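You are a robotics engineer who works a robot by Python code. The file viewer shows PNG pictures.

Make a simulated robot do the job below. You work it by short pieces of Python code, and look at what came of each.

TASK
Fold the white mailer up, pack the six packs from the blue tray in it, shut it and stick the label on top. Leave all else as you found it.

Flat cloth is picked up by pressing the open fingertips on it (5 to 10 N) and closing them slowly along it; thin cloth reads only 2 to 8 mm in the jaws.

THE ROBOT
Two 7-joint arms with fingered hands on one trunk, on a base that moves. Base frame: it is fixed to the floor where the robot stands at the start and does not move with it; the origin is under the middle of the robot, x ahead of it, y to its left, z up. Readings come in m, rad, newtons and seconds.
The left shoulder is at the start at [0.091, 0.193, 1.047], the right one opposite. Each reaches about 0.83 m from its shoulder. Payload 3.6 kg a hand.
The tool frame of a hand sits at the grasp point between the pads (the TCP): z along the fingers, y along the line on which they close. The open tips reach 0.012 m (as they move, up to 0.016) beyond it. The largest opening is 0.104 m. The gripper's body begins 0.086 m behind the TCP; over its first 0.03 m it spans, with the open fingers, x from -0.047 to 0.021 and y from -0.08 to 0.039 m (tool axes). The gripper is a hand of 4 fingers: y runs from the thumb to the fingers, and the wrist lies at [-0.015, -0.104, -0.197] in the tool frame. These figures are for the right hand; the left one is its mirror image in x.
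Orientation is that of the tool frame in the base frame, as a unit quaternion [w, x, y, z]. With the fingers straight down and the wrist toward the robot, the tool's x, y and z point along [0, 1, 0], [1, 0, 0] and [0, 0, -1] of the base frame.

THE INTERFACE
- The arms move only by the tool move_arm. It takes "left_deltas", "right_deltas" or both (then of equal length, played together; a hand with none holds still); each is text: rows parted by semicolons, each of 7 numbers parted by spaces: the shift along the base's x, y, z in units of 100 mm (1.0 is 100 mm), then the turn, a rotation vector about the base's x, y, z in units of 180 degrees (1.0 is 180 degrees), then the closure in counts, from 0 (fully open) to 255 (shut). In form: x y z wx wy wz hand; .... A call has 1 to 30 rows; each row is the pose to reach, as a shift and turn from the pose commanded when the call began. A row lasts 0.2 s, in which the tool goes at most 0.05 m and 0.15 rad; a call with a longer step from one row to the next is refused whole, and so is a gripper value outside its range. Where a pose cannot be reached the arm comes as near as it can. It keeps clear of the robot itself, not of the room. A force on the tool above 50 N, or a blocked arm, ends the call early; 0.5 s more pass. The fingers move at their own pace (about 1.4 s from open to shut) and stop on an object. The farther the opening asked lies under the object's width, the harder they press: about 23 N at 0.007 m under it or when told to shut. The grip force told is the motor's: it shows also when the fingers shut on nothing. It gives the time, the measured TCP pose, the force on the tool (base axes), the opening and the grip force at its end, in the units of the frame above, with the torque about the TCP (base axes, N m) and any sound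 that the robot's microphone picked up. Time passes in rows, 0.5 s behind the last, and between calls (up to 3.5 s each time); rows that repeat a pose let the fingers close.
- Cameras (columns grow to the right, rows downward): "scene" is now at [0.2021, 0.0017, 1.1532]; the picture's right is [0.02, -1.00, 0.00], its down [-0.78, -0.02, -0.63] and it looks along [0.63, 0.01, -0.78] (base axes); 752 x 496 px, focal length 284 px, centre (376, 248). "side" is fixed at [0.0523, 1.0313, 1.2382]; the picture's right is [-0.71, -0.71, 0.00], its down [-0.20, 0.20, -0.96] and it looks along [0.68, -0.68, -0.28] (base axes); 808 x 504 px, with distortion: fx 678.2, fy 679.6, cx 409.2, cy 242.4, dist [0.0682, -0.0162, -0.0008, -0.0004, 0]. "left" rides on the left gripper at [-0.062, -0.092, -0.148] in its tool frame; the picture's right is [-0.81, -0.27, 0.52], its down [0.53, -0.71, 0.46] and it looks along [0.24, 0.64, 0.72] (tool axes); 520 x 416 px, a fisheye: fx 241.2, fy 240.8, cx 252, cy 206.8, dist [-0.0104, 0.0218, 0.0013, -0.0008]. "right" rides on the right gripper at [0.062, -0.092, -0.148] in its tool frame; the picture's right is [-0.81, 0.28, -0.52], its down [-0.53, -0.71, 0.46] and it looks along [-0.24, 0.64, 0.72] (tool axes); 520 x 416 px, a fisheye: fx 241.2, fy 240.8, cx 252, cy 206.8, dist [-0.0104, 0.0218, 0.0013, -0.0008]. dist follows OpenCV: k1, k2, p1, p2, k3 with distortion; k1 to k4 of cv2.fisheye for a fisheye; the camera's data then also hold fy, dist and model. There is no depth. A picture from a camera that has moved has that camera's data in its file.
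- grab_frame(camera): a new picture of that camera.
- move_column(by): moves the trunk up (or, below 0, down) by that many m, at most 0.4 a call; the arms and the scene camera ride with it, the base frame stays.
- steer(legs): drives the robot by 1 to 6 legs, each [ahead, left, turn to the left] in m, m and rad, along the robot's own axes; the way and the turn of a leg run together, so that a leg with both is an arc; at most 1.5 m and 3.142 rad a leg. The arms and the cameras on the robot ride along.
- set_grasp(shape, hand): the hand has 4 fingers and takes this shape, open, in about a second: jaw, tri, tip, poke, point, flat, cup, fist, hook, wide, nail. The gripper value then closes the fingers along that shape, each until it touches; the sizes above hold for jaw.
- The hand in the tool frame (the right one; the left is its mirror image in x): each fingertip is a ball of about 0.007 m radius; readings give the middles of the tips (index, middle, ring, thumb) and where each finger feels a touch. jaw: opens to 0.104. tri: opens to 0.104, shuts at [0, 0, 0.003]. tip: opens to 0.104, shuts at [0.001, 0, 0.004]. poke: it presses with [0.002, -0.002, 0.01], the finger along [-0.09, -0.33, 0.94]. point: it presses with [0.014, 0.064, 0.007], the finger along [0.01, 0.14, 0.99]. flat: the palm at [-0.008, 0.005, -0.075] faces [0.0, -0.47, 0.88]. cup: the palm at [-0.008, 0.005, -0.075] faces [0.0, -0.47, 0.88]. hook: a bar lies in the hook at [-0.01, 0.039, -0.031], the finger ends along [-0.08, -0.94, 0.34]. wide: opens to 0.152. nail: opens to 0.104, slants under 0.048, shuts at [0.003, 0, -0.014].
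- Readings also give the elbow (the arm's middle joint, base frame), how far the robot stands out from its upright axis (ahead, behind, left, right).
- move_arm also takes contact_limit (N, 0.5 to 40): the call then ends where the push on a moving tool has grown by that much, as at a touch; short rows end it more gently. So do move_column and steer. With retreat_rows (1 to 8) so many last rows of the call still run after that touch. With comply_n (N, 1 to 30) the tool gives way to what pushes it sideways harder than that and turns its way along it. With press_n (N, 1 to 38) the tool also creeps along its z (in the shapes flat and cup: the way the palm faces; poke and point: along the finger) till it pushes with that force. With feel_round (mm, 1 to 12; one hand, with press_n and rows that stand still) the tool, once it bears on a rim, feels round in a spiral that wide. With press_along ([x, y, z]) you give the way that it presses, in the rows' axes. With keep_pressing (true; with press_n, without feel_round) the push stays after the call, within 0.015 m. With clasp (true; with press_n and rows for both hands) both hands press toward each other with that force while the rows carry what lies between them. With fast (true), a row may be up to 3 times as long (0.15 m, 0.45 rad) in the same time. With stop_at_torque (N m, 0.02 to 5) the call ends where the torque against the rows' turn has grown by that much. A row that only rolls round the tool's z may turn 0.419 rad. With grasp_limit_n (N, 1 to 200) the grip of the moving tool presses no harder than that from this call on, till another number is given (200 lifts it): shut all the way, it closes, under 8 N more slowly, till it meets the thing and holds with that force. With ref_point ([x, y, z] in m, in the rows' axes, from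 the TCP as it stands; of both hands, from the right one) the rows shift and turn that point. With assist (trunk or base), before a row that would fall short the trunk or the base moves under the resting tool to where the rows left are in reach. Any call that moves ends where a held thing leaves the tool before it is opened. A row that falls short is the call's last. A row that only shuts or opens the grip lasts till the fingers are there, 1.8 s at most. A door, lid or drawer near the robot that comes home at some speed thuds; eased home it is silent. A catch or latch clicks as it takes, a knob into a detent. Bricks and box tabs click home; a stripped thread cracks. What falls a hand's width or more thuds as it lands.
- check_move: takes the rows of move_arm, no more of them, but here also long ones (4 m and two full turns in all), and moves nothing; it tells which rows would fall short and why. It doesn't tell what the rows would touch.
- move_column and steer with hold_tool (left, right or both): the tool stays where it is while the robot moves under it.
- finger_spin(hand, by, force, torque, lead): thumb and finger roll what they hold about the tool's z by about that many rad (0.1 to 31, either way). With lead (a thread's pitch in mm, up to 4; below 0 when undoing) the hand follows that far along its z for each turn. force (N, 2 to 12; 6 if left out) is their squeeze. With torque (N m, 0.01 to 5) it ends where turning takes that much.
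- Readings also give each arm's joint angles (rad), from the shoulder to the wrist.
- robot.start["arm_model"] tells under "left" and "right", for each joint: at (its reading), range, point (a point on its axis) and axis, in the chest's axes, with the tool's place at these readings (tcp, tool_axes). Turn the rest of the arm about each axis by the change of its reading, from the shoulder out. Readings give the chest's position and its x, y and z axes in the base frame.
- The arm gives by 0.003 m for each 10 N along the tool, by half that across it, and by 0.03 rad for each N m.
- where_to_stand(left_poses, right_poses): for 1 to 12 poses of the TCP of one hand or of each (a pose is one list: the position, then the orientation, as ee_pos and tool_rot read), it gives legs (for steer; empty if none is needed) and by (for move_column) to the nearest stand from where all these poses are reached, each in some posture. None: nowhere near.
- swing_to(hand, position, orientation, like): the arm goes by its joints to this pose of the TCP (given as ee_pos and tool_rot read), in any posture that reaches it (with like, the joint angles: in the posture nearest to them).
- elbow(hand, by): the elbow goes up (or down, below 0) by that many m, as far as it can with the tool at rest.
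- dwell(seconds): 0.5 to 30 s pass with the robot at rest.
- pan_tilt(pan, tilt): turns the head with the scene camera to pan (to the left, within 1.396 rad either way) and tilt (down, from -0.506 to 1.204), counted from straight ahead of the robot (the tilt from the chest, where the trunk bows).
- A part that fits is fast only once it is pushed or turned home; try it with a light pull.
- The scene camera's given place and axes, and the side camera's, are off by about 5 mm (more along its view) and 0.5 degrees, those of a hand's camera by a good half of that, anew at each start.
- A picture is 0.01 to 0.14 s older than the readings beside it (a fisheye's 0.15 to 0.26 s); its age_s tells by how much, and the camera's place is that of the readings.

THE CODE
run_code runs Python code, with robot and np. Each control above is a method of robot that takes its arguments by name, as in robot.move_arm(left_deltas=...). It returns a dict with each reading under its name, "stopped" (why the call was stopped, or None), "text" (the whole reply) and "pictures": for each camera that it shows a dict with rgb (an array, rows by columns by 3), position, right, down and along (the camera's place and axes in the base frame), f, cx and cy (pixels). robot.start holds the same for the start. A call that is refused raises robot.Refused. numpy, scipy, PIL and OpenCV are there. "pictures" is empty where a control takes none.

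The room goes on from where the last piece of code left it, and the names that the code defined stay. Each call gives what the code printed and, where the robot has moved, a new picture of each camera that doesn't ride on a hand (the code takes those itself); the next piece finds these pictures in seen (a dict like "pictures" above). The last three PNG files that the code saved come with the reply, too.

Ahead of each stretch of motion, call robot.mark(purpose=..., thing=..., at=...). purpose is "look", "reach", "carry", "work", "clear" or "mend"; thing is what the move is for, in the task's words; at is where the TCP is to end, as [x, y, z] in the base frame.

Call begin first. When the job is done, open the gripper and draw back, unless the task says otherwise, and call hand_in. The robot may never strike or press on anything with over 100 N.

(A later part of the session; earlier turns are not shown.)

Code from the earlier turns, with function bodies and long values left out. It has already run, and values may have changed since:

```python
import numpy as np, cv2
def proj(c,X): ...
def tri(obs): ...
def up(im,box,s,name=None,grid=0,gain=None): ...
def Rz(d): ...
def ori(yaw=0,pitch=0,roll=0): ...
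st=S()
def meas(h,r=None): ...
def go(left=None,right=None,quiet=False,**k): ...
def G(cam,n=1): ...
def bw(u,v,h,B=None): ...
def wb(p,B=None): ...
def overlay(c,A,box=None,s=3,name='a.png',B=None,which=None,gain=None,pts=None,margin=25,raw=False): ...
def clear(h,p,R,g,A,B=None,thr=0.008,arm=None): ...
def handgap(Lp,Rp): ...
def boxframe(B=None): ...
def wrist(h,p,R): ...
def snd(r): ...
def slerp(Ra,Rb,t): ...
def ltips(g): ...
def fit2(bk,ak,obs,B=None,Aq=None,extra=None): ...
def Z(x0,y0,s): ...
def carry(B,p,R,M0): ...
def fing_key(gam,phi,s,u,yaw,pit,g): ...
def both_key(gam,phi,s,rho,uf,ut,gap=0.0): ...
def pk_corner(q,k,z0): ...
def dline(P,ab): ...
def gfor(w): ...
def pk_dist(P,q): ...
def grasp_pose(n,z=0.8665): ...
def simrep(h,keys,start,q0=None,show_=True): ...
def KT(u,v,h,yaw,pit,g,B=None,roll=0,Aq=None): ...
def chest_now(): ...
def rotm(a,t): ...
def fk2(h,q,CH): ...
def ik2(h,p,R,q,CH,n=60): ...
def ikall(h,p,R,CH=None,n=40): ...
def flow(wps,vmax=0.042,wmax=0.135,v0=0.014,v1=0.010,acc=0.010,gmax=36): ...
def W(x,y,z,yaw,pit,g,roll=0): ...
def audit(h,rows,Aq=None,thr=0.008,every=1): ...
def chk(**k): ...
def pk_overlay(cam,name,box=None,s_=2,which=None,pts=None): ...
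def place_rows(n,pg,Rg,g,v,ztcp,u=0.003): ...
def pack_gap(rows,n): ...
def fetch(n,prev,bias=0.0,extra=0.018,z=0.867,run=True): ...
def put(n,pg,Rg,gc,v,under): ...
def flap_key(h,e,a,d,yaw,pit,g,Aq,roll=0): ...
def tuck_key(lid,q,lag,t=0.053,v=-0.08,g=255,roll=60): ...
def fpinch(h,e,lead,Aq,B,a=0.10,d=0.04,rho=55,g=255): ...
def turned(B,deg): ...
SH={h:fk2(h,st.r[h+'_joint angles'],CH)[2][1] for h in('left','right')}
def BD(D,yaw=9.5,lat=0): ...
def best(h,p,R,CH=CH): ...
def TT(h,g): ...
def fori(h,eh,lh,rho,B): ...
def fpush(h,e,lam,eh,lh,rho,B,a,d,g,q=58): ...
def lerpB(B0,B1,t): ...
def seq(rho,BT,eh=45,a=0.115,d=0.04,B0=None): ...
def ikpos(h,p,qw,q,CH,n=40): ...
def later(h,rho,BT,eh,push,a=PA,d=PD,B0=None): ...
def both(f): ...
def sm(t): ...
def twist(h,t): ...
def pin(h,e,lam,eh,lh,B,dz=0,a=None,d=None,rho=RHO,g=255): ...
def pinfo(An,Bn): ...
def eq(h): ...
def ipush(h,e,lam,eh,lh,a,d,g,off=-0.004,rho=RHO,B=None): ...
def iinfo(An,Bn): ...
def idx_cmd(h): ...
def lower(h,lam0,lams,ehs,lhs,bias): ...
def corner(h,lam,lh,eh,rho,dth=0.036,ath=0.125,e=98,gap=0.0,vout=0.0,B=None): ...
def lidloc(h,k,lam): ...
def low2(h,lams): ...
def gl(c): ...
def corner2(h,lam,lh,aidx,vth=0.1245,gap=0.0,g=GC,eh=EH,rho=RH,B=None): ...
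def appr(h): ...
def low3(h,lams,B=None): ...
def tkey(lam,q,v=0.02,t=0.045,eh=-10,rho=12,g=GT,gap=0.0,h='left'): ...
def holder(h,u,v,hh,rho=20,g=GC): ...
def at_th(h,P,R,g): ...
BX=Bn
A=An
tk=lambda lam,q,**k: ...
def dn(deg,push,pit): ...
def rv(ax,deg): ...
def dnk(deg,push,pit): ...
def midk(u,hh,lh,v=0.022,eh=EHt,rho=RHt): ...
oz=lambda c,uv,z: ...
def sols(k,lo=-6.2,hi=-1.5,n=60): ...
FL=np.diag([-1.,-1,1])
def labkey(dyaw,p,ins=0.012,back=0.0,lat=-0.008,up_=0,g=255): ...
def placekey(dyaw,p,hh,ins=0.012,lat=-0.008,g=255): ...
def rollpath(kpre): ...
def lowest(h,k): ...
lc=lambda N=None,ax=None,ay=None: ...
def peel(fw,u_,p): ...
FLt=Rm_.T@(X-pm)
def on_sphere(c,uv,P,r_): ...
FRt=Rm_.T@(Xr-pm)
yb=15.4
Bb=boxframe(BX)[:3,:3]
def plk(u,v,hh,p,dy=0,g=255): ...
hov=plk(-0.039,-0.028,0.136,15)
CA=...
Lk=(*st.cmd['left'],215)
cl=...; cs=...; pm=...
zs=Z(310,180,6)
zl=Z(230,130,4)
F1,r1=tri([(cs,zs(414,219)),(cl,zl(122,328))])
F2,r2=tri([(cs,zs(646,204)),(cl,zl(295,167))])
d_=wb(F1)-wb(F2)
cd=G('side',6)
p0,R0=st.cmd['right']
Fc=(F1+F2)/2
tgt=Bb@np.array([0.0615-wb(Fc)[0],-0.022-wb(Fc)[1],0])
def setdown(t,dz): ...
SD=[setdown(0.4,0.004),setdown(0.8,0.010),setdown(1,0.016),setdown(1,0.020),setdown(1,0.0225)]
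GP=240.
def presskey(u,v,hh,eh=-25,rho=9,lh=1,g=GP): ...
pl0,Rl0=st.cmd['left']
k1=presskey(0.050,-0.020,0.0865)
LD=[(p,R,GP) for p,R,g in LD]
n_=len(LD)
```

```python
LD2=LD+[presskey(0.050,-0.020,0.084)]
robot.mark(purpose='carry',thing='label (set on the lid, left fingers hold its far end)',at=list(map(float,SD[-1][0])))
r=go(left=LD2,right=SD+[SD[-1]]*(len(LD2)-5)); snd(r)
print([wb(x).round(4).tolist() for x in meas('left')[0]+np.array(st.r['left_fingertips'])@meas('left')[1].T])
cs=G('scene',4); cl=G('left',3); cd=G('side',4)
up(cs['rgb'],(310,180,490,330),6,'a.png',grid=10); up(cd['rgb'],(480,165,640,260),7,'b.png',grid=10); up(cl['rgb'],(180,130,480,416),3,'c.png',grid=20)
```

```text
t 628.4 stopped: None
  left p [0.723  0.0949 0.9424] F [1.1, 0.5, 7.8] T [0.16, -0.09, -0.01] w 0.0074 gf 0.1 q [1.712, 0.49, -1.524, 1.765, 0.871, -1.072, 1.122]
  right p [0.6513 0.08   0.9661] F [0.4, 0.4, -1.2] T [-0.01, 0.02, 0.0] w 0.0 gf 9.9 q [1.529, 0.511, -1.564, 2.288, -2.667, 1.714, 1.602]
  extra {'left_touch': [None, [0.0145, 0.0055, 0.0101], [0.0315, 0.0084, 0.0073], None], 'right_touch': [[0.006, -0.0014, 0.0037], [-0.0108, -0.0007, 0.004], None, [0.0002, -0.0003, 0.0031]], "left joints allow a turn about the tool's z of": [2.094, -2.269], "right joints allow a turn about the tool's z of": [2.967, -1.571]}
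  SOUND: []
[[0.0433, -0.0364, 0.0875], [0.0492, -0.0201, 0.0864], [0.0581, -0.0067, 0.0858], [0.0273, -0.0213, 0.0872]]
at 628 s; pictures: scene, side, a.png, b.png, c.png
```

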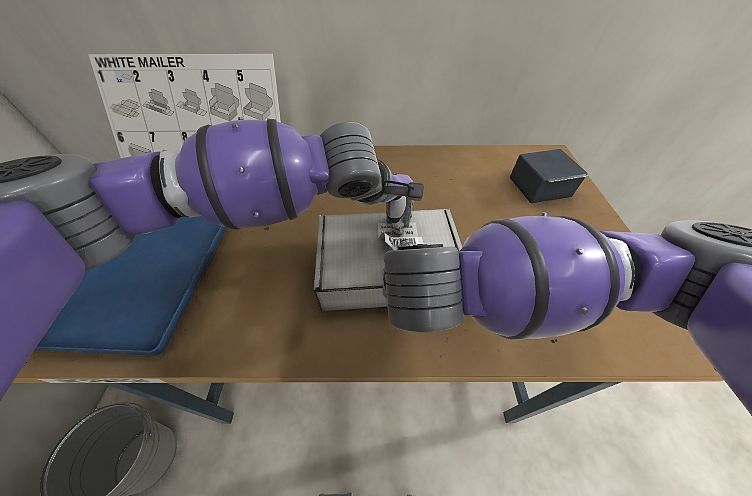

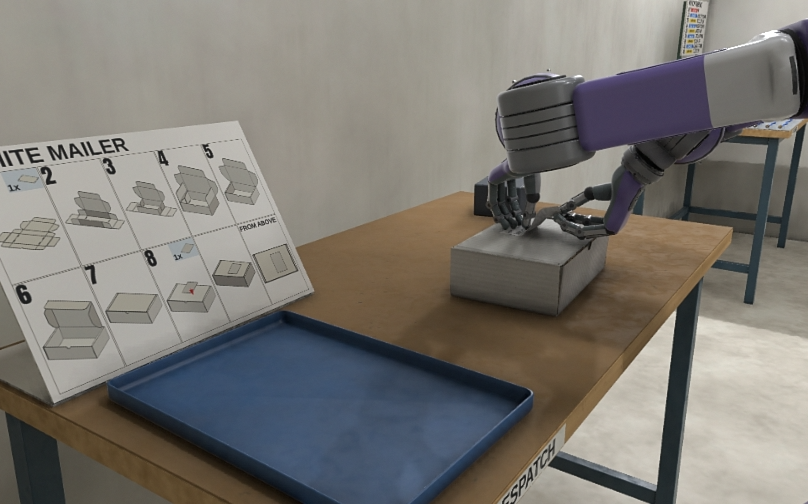

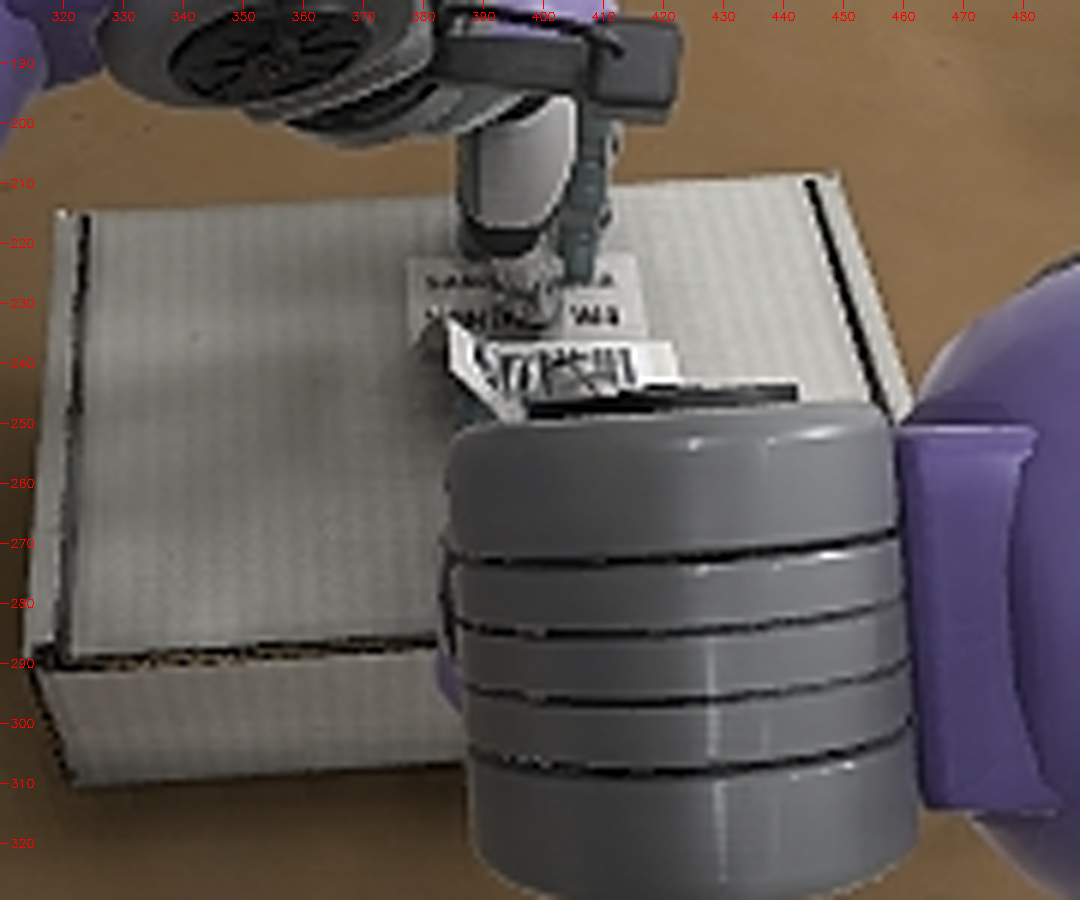

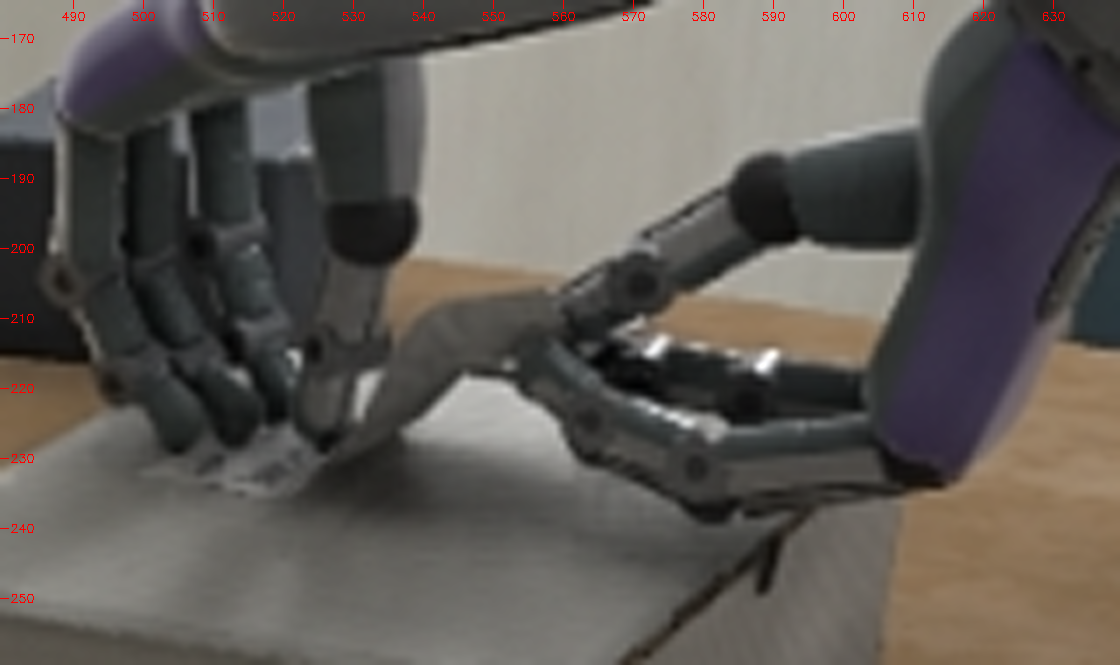

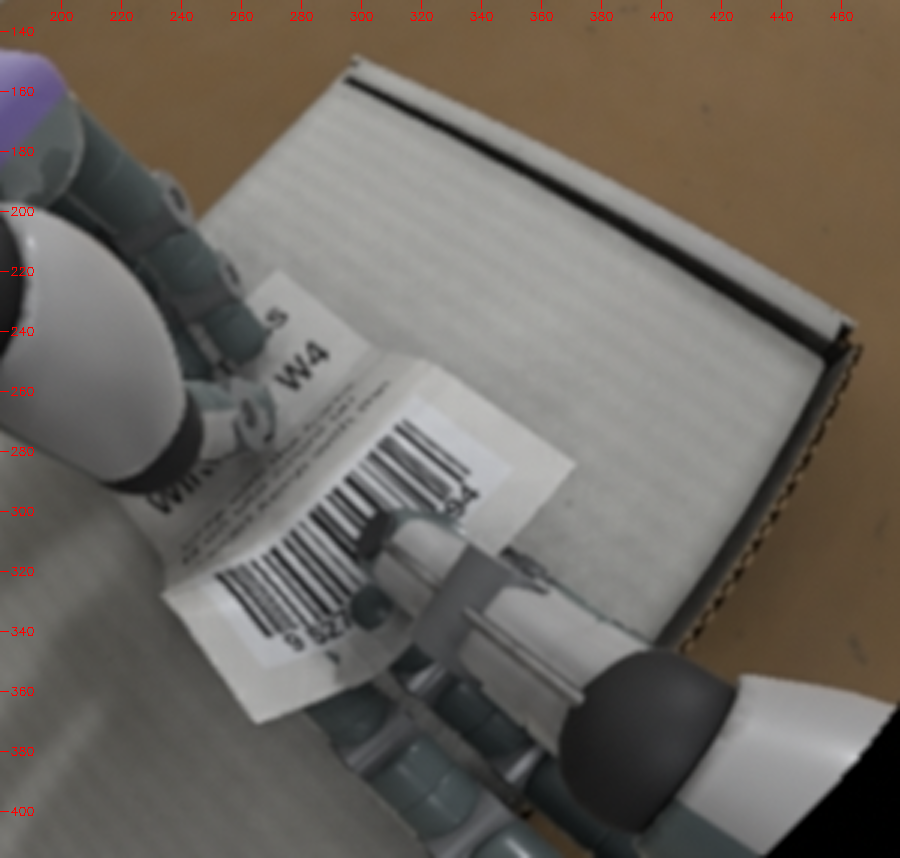

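```python
p0,R0=st.cmd['right']
robot.mark(purpose='clear',thing='label',at=list(map(float,p0+[0,0,0.002])))
r=go(right=[(p0+[0,0,0.001],R0,235),(p0+[0,0,0.002],R0,218)]); snd(r)
print(st.r['right_fingertips'])
cl=G('left',3); cd=G('side',4)
up(cd['rgb'],(480,165,640,260),7,'b.png',grid=10); up(cl['rgb'],(180,130,480,416),3,'c.png',grid=20)
```

```text
t 629.3 stopped: None
  right p [0.6515 0.0791 0.9684] F [-0.7, -0.2, -0.3] T [0.0, 0.0, 0.02] w 0.0024 gf 0.0 q [1.532, 0.511, -1.56, 2.292, -2.663, 1.717, 1.602]
  extra {'left_touch': [None, [0.0148, 0.0065, 0.0109], [0.0307, 0.0084, 0.0079], None], 'right_touch': [[0.006, 0.0016, 0.0048], None, None, None], "right joints allow a turn about the tool's z of": [2.967, -1.571]}
  SOUND: []
[[0.0066, 0.0071, 0.0043], [-0.0117, 0.0082, 0.0048], [-0.0273, 0.0044, 0.0], [0.0002, -0.0099, 0.0035]]
at 630 s; pictures: scene, side, b.png, c.png
```

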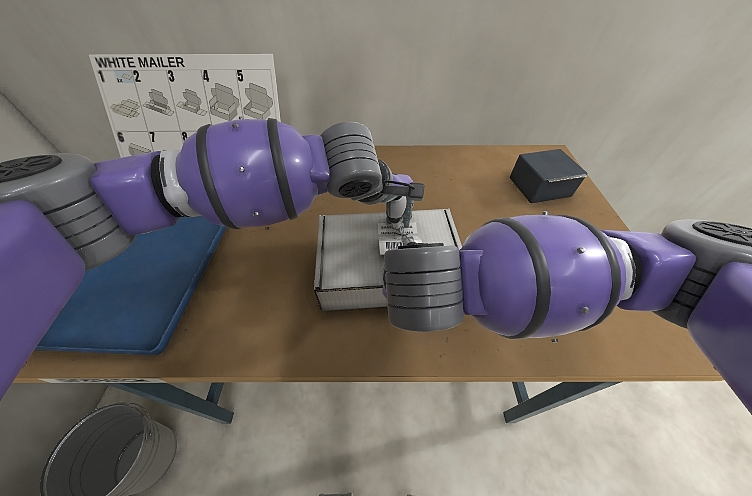

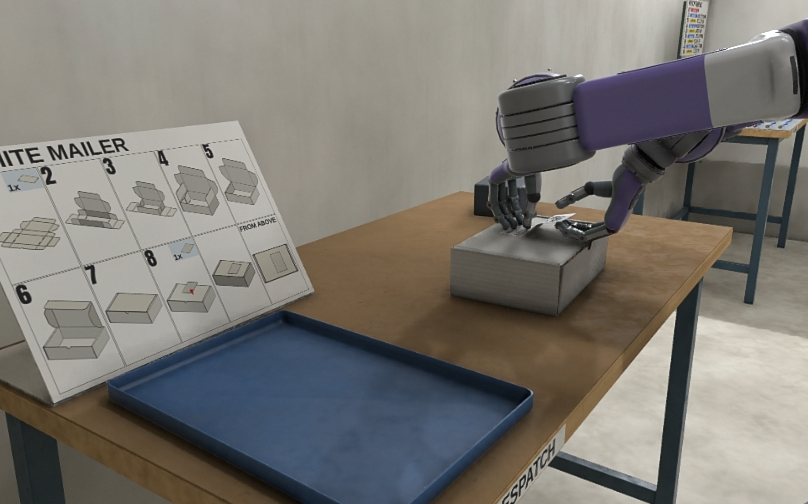

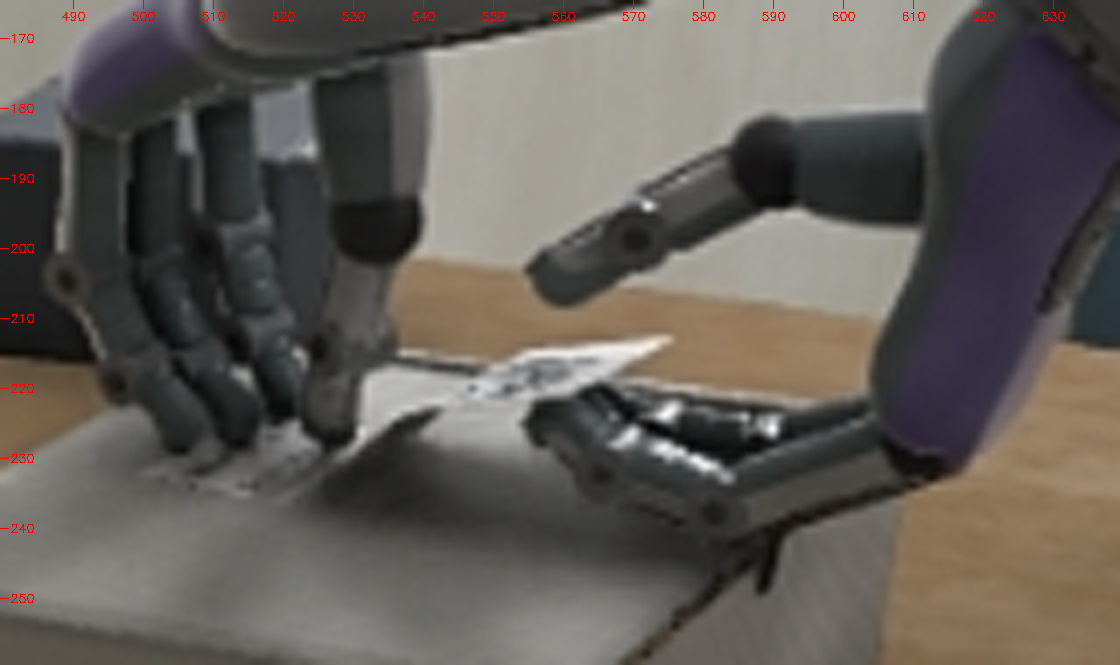

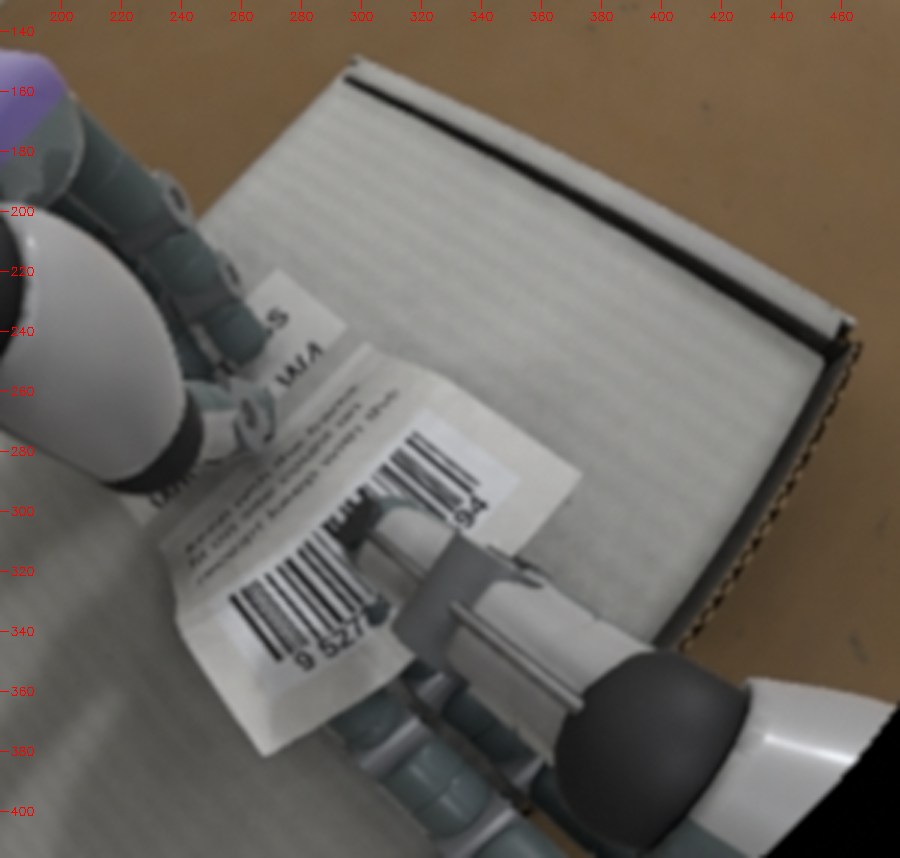

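```python
p0,R0=st.cmd['right']
WD=[(p0+Bb@[du,dv,dh],R0,218) for du,dv,dh in((-0.008,0,0.001),(-0.020,-0.001,0.001),(-0.034,-0.005,0.001),(-0.046,-0.014,0.003),(-0.054,-0.028,0.008))]
if chk(right=WD):
    robot.mark(purpose='clear',thing='label',at=list(map(float,WD[-1][0])))
    r=go(right=WD); snd(r)
    cs=G('scene',4); cl=G('left',3); cd=G('side',4)
    up(cs['rgb'],(310,180,490,330),6,'a.png',grid=10); up(cd['rgb'],(480,165,640,260),7,'b.png',grid=10); up(cl['rgb'],(180,130,480,416),3,'c.png',grid=20)
```

```text
CHECK: every row is in reach
t 631.1 stopped: None
  right p [0.6051 0.0375 0.976 ] F [-0.4, 0.6, 0.2] T [0.0, 0.02, -0.02] w 0.0148 gf 0.1 q [1.689, 0.597, -1.772, 2.513, -2.639, 1.74, 1.82]
  extra {'left_touch': [None, [0.0152, 0.0081, 0.0112], None, None], "right joints allow a turn about the tool's z of": [0.0, -1.571]}
  SOUND: []
at 631 s; pictures: scene, side, a.png, b.png, c.png
```

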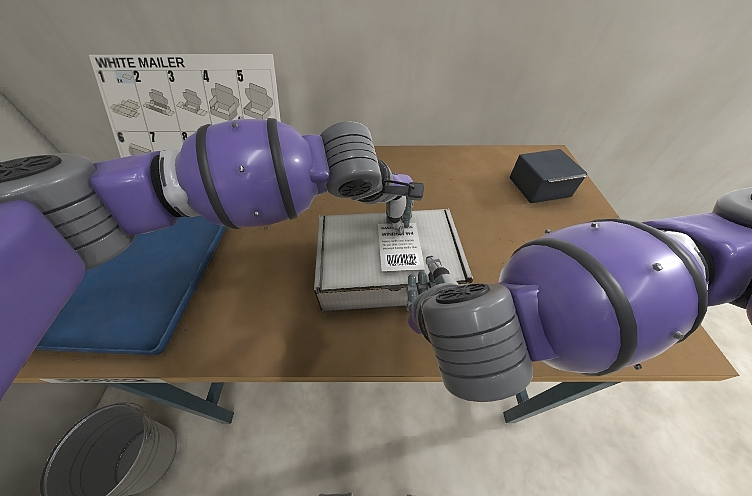

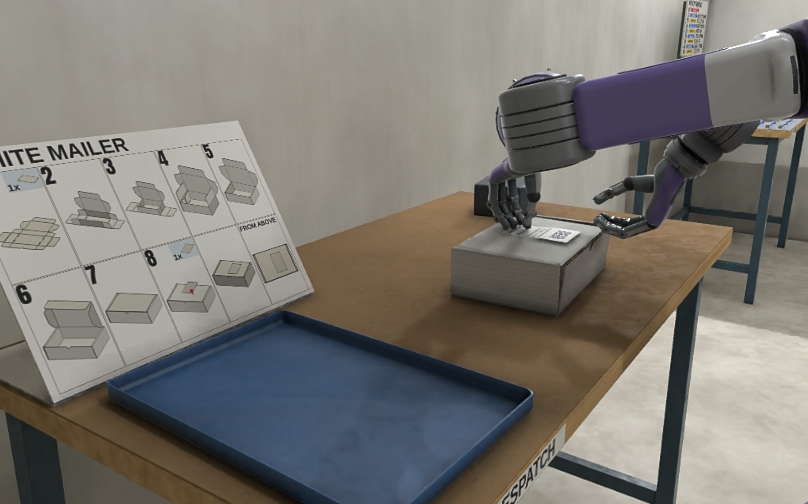

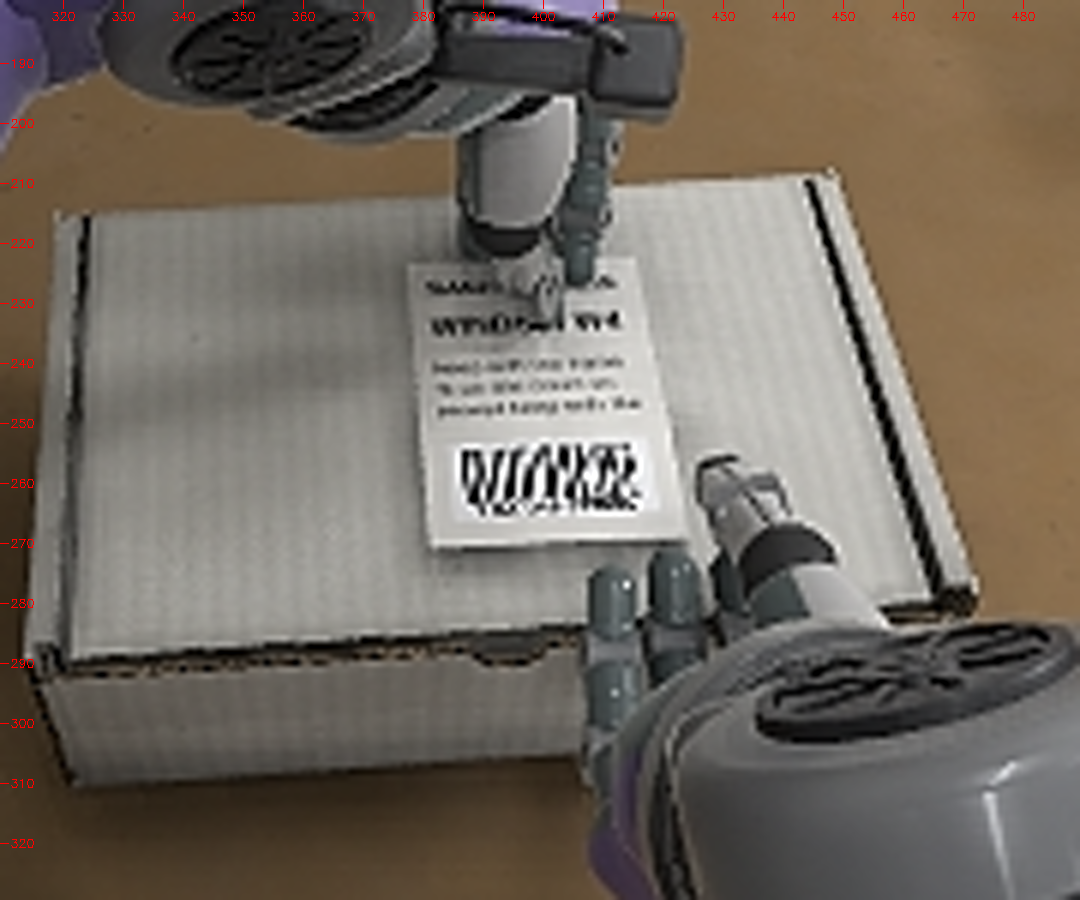

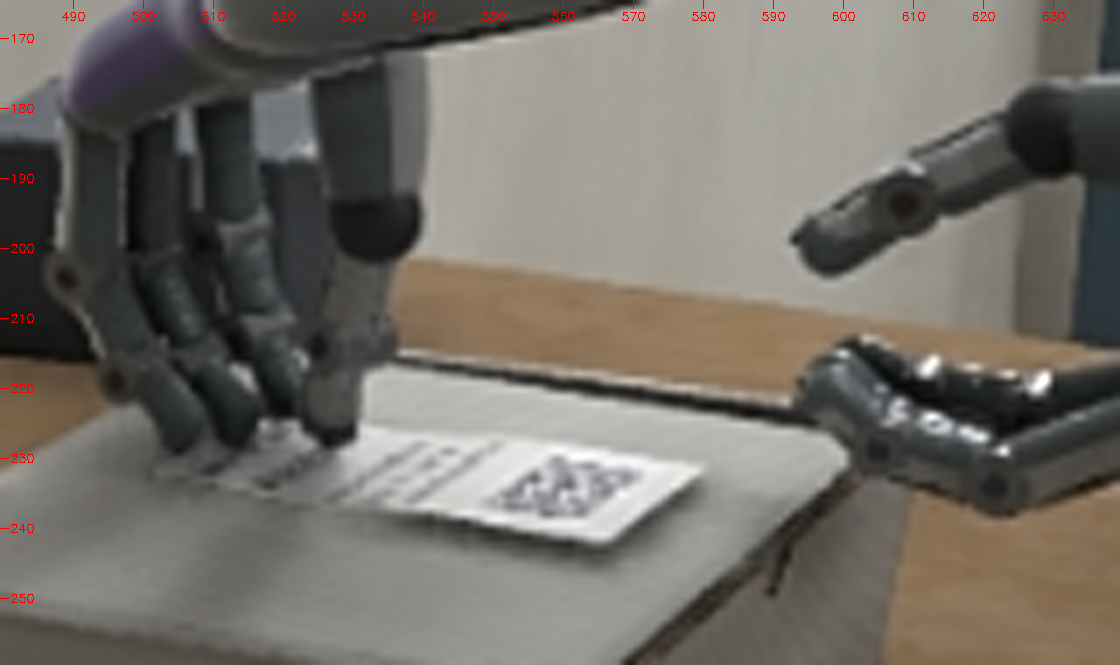

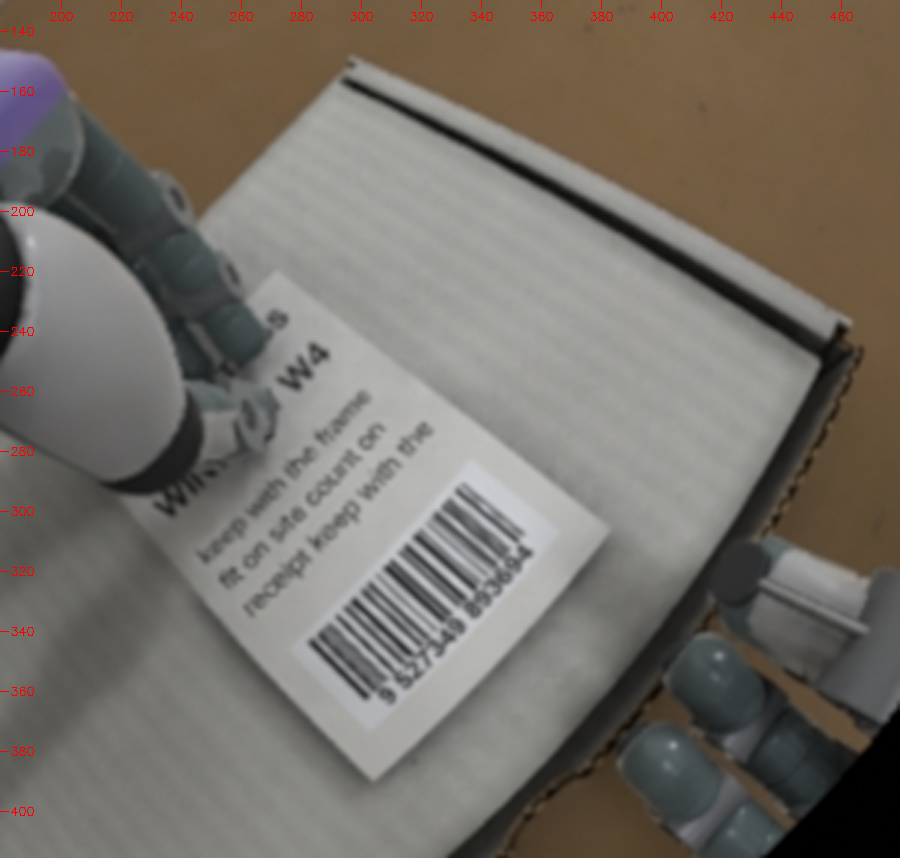

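```python
zs=Z(310,180,6)
for nm_,a_,hh in(('far left',(408,265),0.079),('far right',(636,257),0.079),('near left',(431,547),0.082),('near right',(689,540),0.082)): print(nm_,wb(oz(cs,zs(*a_),0.852+hh)).round(4))
p0,R0=st.cmd['right']; Re=ori(2,80,0)@FL
RO=flow([(p0,R0,218),(np.array([0.645,-0.025,1.0]),slerp(R0,Re,0.2),215),(np.array([0.715,-0.12,1.02]),slerp(R0,Re,0.6),130),(np.array([0.745,-0.27,1.03]),Re,0)],vmax=0.04,v0=0.010)
Lk=(*st.cmd['left'],GP)
for k in RO: print(k[0].round(3),round(k[2]),clear('right',*k,A,thr=0.03),handgap(Lk,k)[0],round(np.linalg.norm(wrist('right',*k[:2])-SH['right']),2))
if chk(right=RO):
    robot.mark(purpose='clear',thing='label',at=list(map(float,RO[-1][0])))
    r=go(right=RO); print(st.r['left_contact_force'],st.r.get('left_mean force'))
```

```text
far left [0.0559 0.0166 0.079 ]
far right [ 0.0534 -0.0592  0.079 ]
near left [-0.0589  0.0195  0.082 ]
near right [-0.0625 -0.0549  0.082 ]
[0.613 0.026 0.981] 218 index/f:28 middle/f:28 ring/f:28 0.084 0.24
[0.625 0.006 0.989] 217  0.082 0.23
[ 0.643 -0.022  0.999] 215  0.085 0.23
[ 0.666 -0.052  1.007] 202  0.093 0.24
[ 0.692 -0.081  1.014] 172  0.107 0.25
[ 0.712 -0.113  1.019] 136  0.13 0.26
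[ 0.725 -0.15   1.023] 103  0.163 0.27
[ 0.734 -0.185  1.026] 73  0.195 0.28
[ 0.74  -0.215  1.028] 48  0.223 0.29
[ 0.743 -0.239  1.029] 27  0.246 0.3
[ 0.745 -0.257  1.03 ] 11  0.263 0.31
[ 0.745 -0.27   1.03 ] 0  0.275 0.31
CHECK: right hand would fall short: row 1, 2, 3, 4, 5 (row 1: joint 4 at its end (1 is at the shoulder); short by 0.013 m and 0.0 rad; another posture of the arm reaches the last pose; with assist the robot looks for a place from which the rows are in reach)
at 631 s; pictures: scene, side
```

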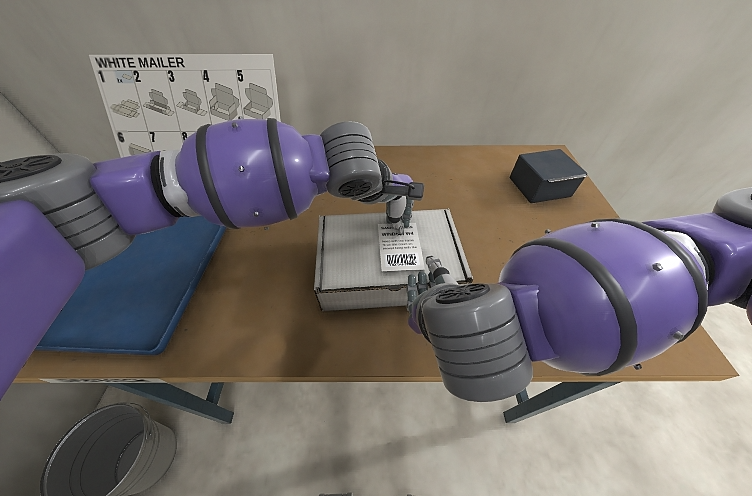

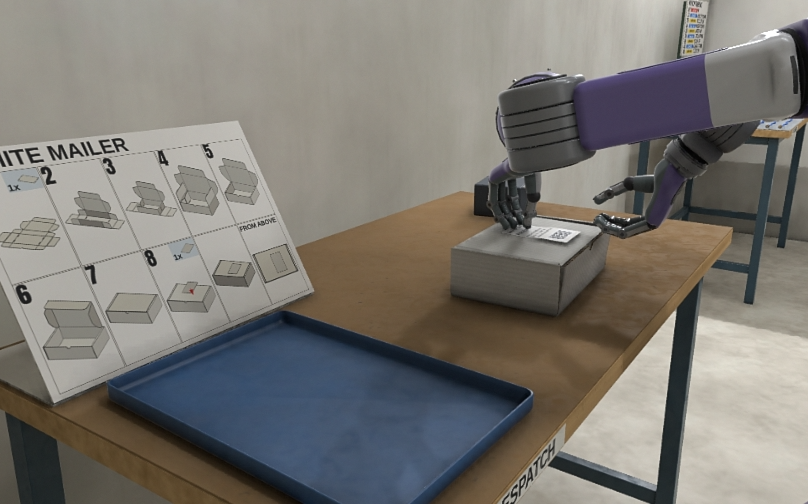

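```python
def bywrist(w,yaw,p,g): R=ori(yaw,90-p,0)@FL; return np.array(w)-R@np.array([-0.015,-0.104,-0.197]),R,g
print(wrist('right',p0,R0).round(3))
RO=flow([(p0,R0,218),bywrist((0.485,-0.025,1.128),5,11,215),bywrist((0.535,-0.10,1.135),-3,7,160),bywrist((0.55,-0.26,1.14),-3,7,0)],vmax=0.04,v0=0.010)
for k in RO: print(k[0].round(3),round(k[2]),clear('right',*k,A,thr=0.03),handgap(Lk,k)[0],round(np.linalg.norm(wrist('right',*k[:2])-SH['right']),3))
if chk(right=RO):
    robot.mark(purpose='clear',thing='label',at=list(map(float,RO[-1][0])))
    r=go(right=RO); print(st.r['left_contact_force'],st.r.get('left_mean force'))
```

```text
[0.444 0.015 1.127]
[0.616 0.028 0.978] 218 index/f:24 middle/f:25 ring/f:24 index/lid:28 middle/lid:28 ring/lid:29 index/tuck:28 middle/tuck:28 ring/tuck:29 0.083 0.244
[0.63  0.012 0.981] 217 index/f:29 middle/f:29 ring/f:29 0.077 0.246
[ 0.65  -0.012  0.986] 216  0.074 0.249
[ 0.671 -0.041  0.992] 212  0.078 0.253
[ 0.692 -0.071  0.999] 197  0.088 0.261
[ 0.71  -0.102  1.005] 176  0.105 0.267
[ 0.719 -0.138  1.009] 150  0.135 0.269
[ 0.724 -0.174  1.01 ] 120  0.169 0.272
[ 0.728 -0.206  1.012] 88  0.199 0.278
[ 0.73  -0.234  1.012] 59  0.226 0.285
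[ 0.731 -0.256  1.013] 34  0.247 0.292
[ 0.732 -0.273  1.013] 14  0.264 0.298
[ 0.732 -0.285  1.013] 0  0.275 0.302
CHECK: every row is in reach
t 634.2 stopped: None
  right p [ 0.7314 -0.2855  1.0143] F [0.5, 0.1, 0.3] T [-0.01, 0.01, -0.02] w 0.0962 gf 0.1 q [1.745, 1.635, -1.684, 2.285, -2.576, 0.904, 1.264]
  extra {'left_touch': [None, [0.015, 0.0072, 0.0118], None, None], "right joints allow a turn about the tool's z of": [4.014, -0.524]}
[-1.4, 0.1, 8.1] None
at 635 s; pictures: scene, side
```

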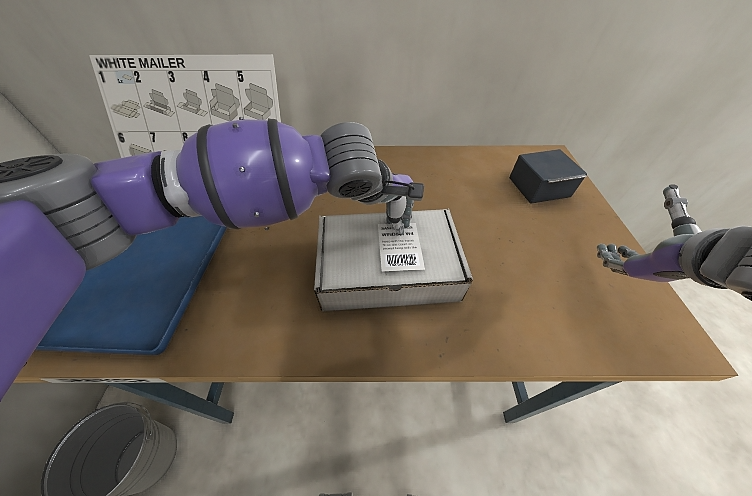

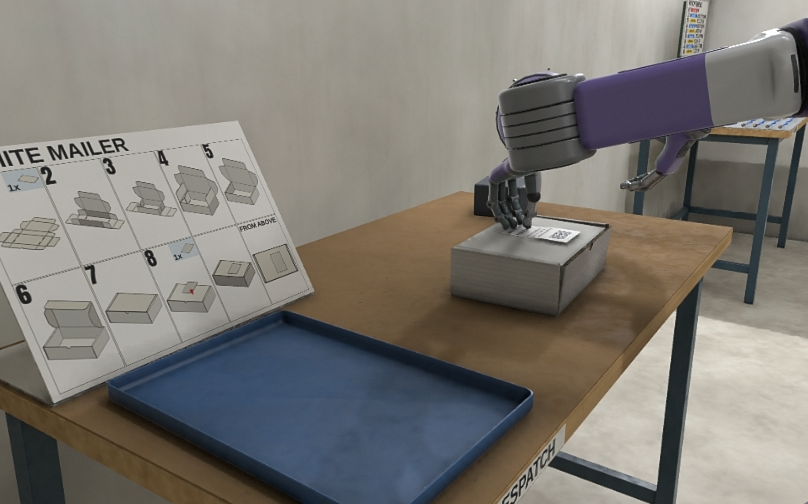

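```python
p0,R0=st.cmd['left']
def lane(p0,pts,step=0.013):
    out=[]; cur=np.zeros(3)
    for q_ in pts:
        q_=np.array(q_,float); n=int(np.ceil(np.linalg.norm(q_-cur)/step))
        out+=[cur+(q_-cur)*i/n for i in range(1,n+1)]; cur=q_
    return [(p0+Bb@o,R0,GP) for o in out]
WP=lane(p0,[(-0.006,0,0.0008),(-0.100,0.001,-0.0025)])
if chk(left=WP):
    robot.mark(purpose='work',thing='label (rub down)',at=list(map(float,WP[-1][0])))
    r=go(left=WP,press_n=5,press_along=[0,0,-1]); snd(r)
    print([wb(x).round(4).tolist() for x in meas('left')[0]+np.array(st.r['left_fingertips'])@meas('left')[1].T],wb(st.cmd['left'][0]),wb(meas('left')[0]))
    cs=G('scene',4); cl=G('left',3); cd=G('side',4)
    overlay(cs,A,name='a.png',s=5); up(cd['rgb'],(480,165,640,260),7,'b.png',grid=10); up(cl['rgb'],(130,100,430,386),3,'c.png',grid=20)
```

```text
CHECK: every row is in reach
t 636.7 stopped: None
  left p [0.6258 0.0701 0.9402] F [2.7, 1.0, 4.2] T [0.06, -0.07, -0.03] w 0.0076 gf 0.1 q [1.63, 0.534, -1.532, 2.128, 0.691, -1.285, 1.379]
  extra {'left_touch': [None, [0.0151, 0.0064, 0.0111], [0.0325, 0.0078, 0.008], None], "left joints allow a turn about the tool's z of": [3.84, -1.92]}
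  SOUND: []
[[-0.057, -0.0345, 0.0853], [-0.0499, -0.0195, 0.0836], [-0.0422, -0.0033, 0.0831], [-0.073, -0.0194, 0.085]] [-0.0634 -0.0246  0.0869] [-0.0629 -0.0245  0.0882]
at 637 s; pictures: scene, side, a.png, b.png, c.png
```

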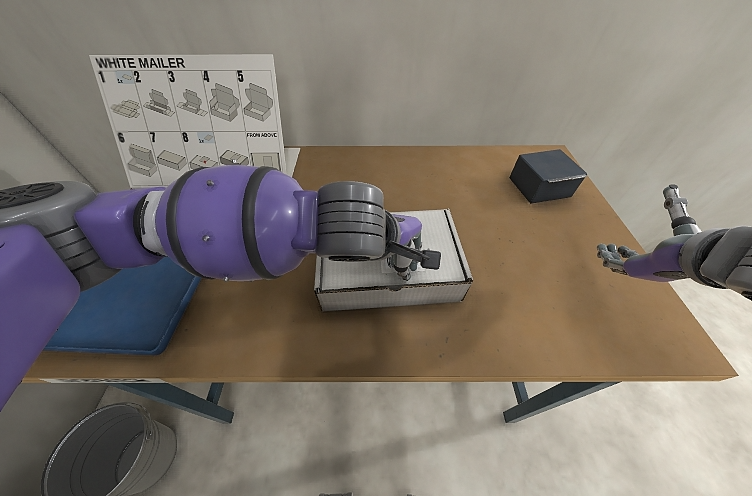

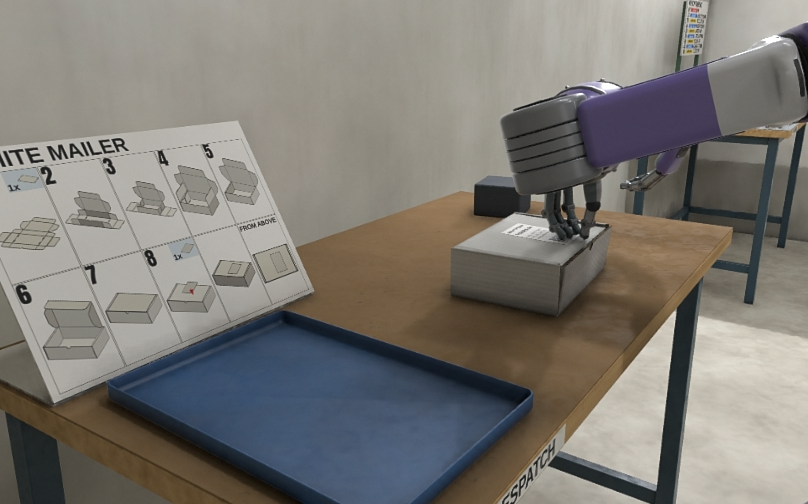

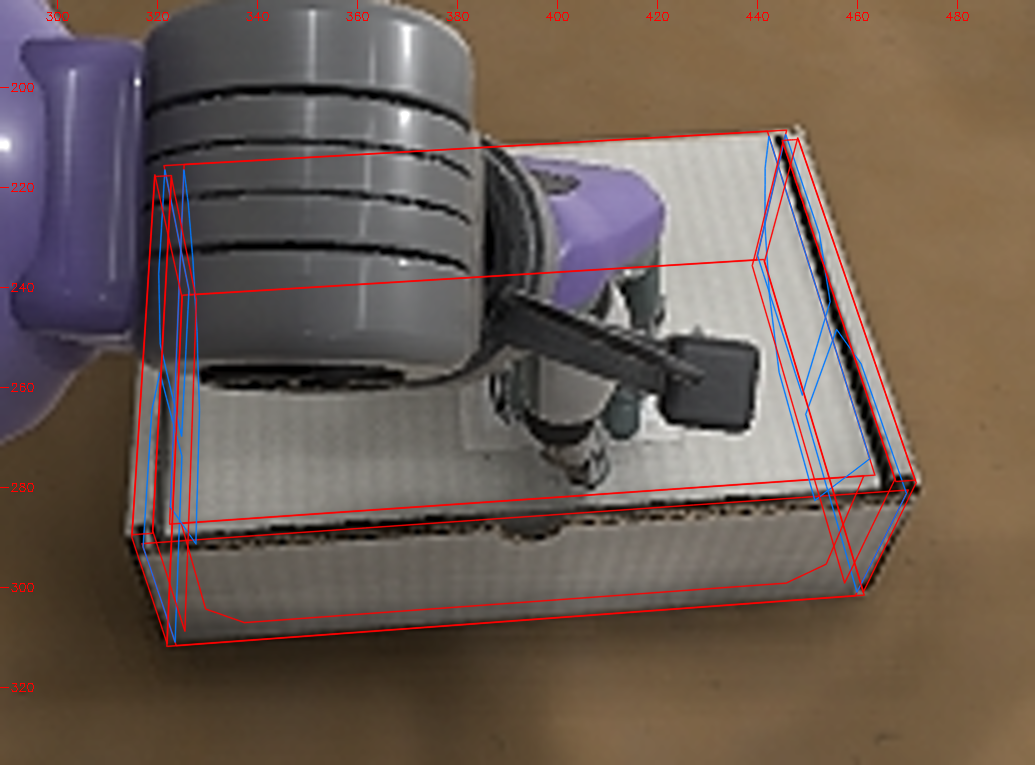

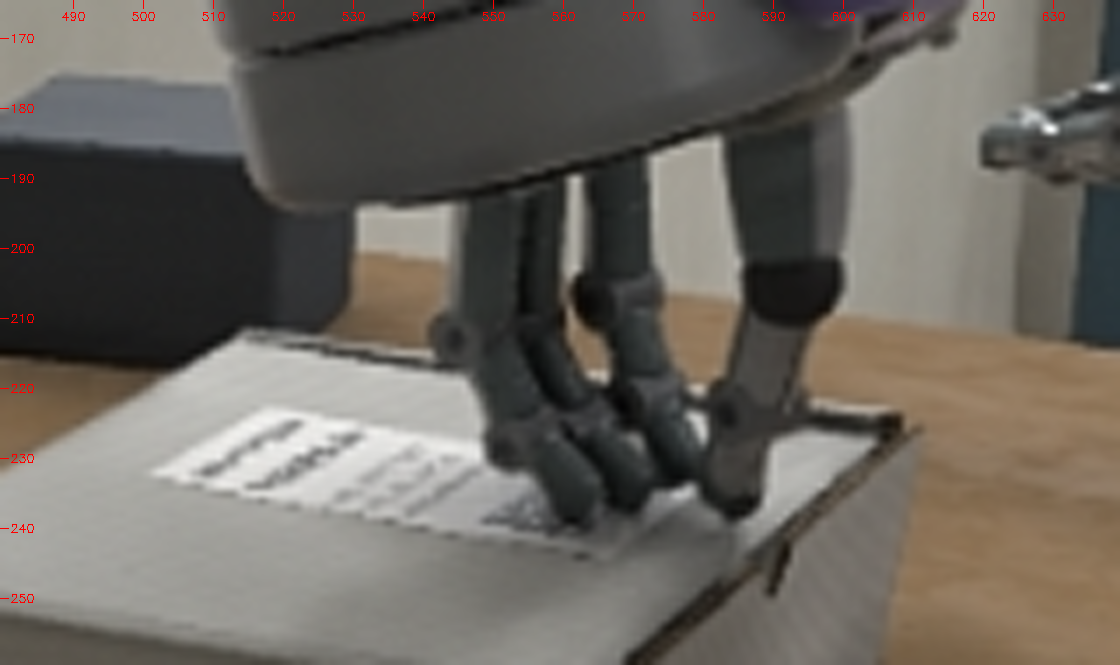

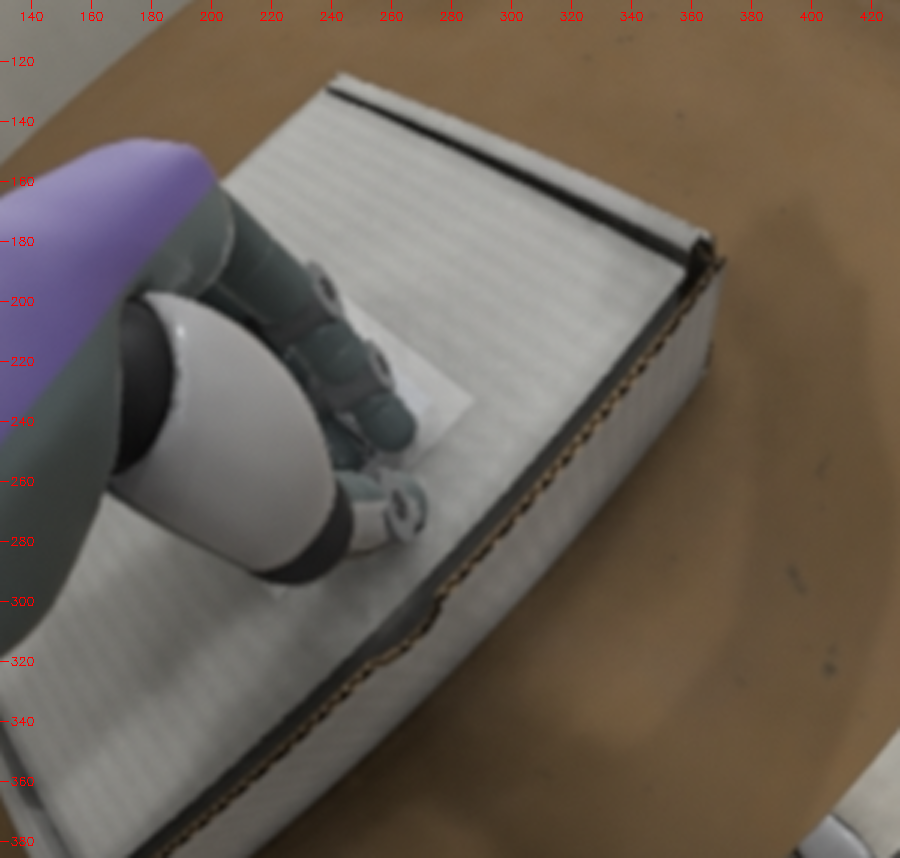

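```python
p0,R0=st.cmd['left']
WP=lane(p0,[(-0.004,-0.027,0),(0.099,-0.029,0.0028),(0.099,0.021,0.0028),(-0.006,0.023,0)],step=0.0125); print(len(WP))
if len(WP)<=30 and chk(left=WP):
    robot.mark(purpose='work',thing='label (rub down)',at=list(map(float,WP[-1][0])))
    r=go(left=WP,press_n=5,press_along=[0,0,-1]); snd(r)
    print([wb(x).round(4).tolist() for x in meas('left')[0]+np.array(st.r['left_fingertips'])@meas('left')[1].T],wb(st.cmd['left'][0]),wb(meas('left')[0]))
    cs=G('scene',4); cl=G('left',3); cd=G('side',4)
    overlay(cs,A,name='a.png',s=5); up(cd['rgb'],(480,165,640,260),7,'b.png',grid=10); up(cl['rgb'],(130,100,430,386),3,'c.png',grid=20)
```

```text
25
CHECK: every row is in reach
t 642.2 stopped: None
  left p [0.6145 0.0902 0.9412] F [1.1, 1.2, 4.2] T [0.07, -0.08, 0.02] w 0.0075 gf 0.2 q [1.548, 0.609, -1.452, 2.196, 0.675, -1.318, 1.319]
  extra {'left_touch': [None, [0.0157, 0.0086, 0.0104], None, None], "left joints allow a turn about the tool's z of": [4.014, -1.745]}
  SOUND: []
[[-0.0626, -0.0121, 0.0862], [-0.0554, 0.0025, 0.0832], [-0.0469, 0.0165, 0.0834], [-0.0786, 0.003, 0.086]] [-0.0688 -0.0023  0.0879] [-0.0685 -0.0021  0.0892]
at 642 s; pictures: scene, side, a.png, b.png, c.png
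```

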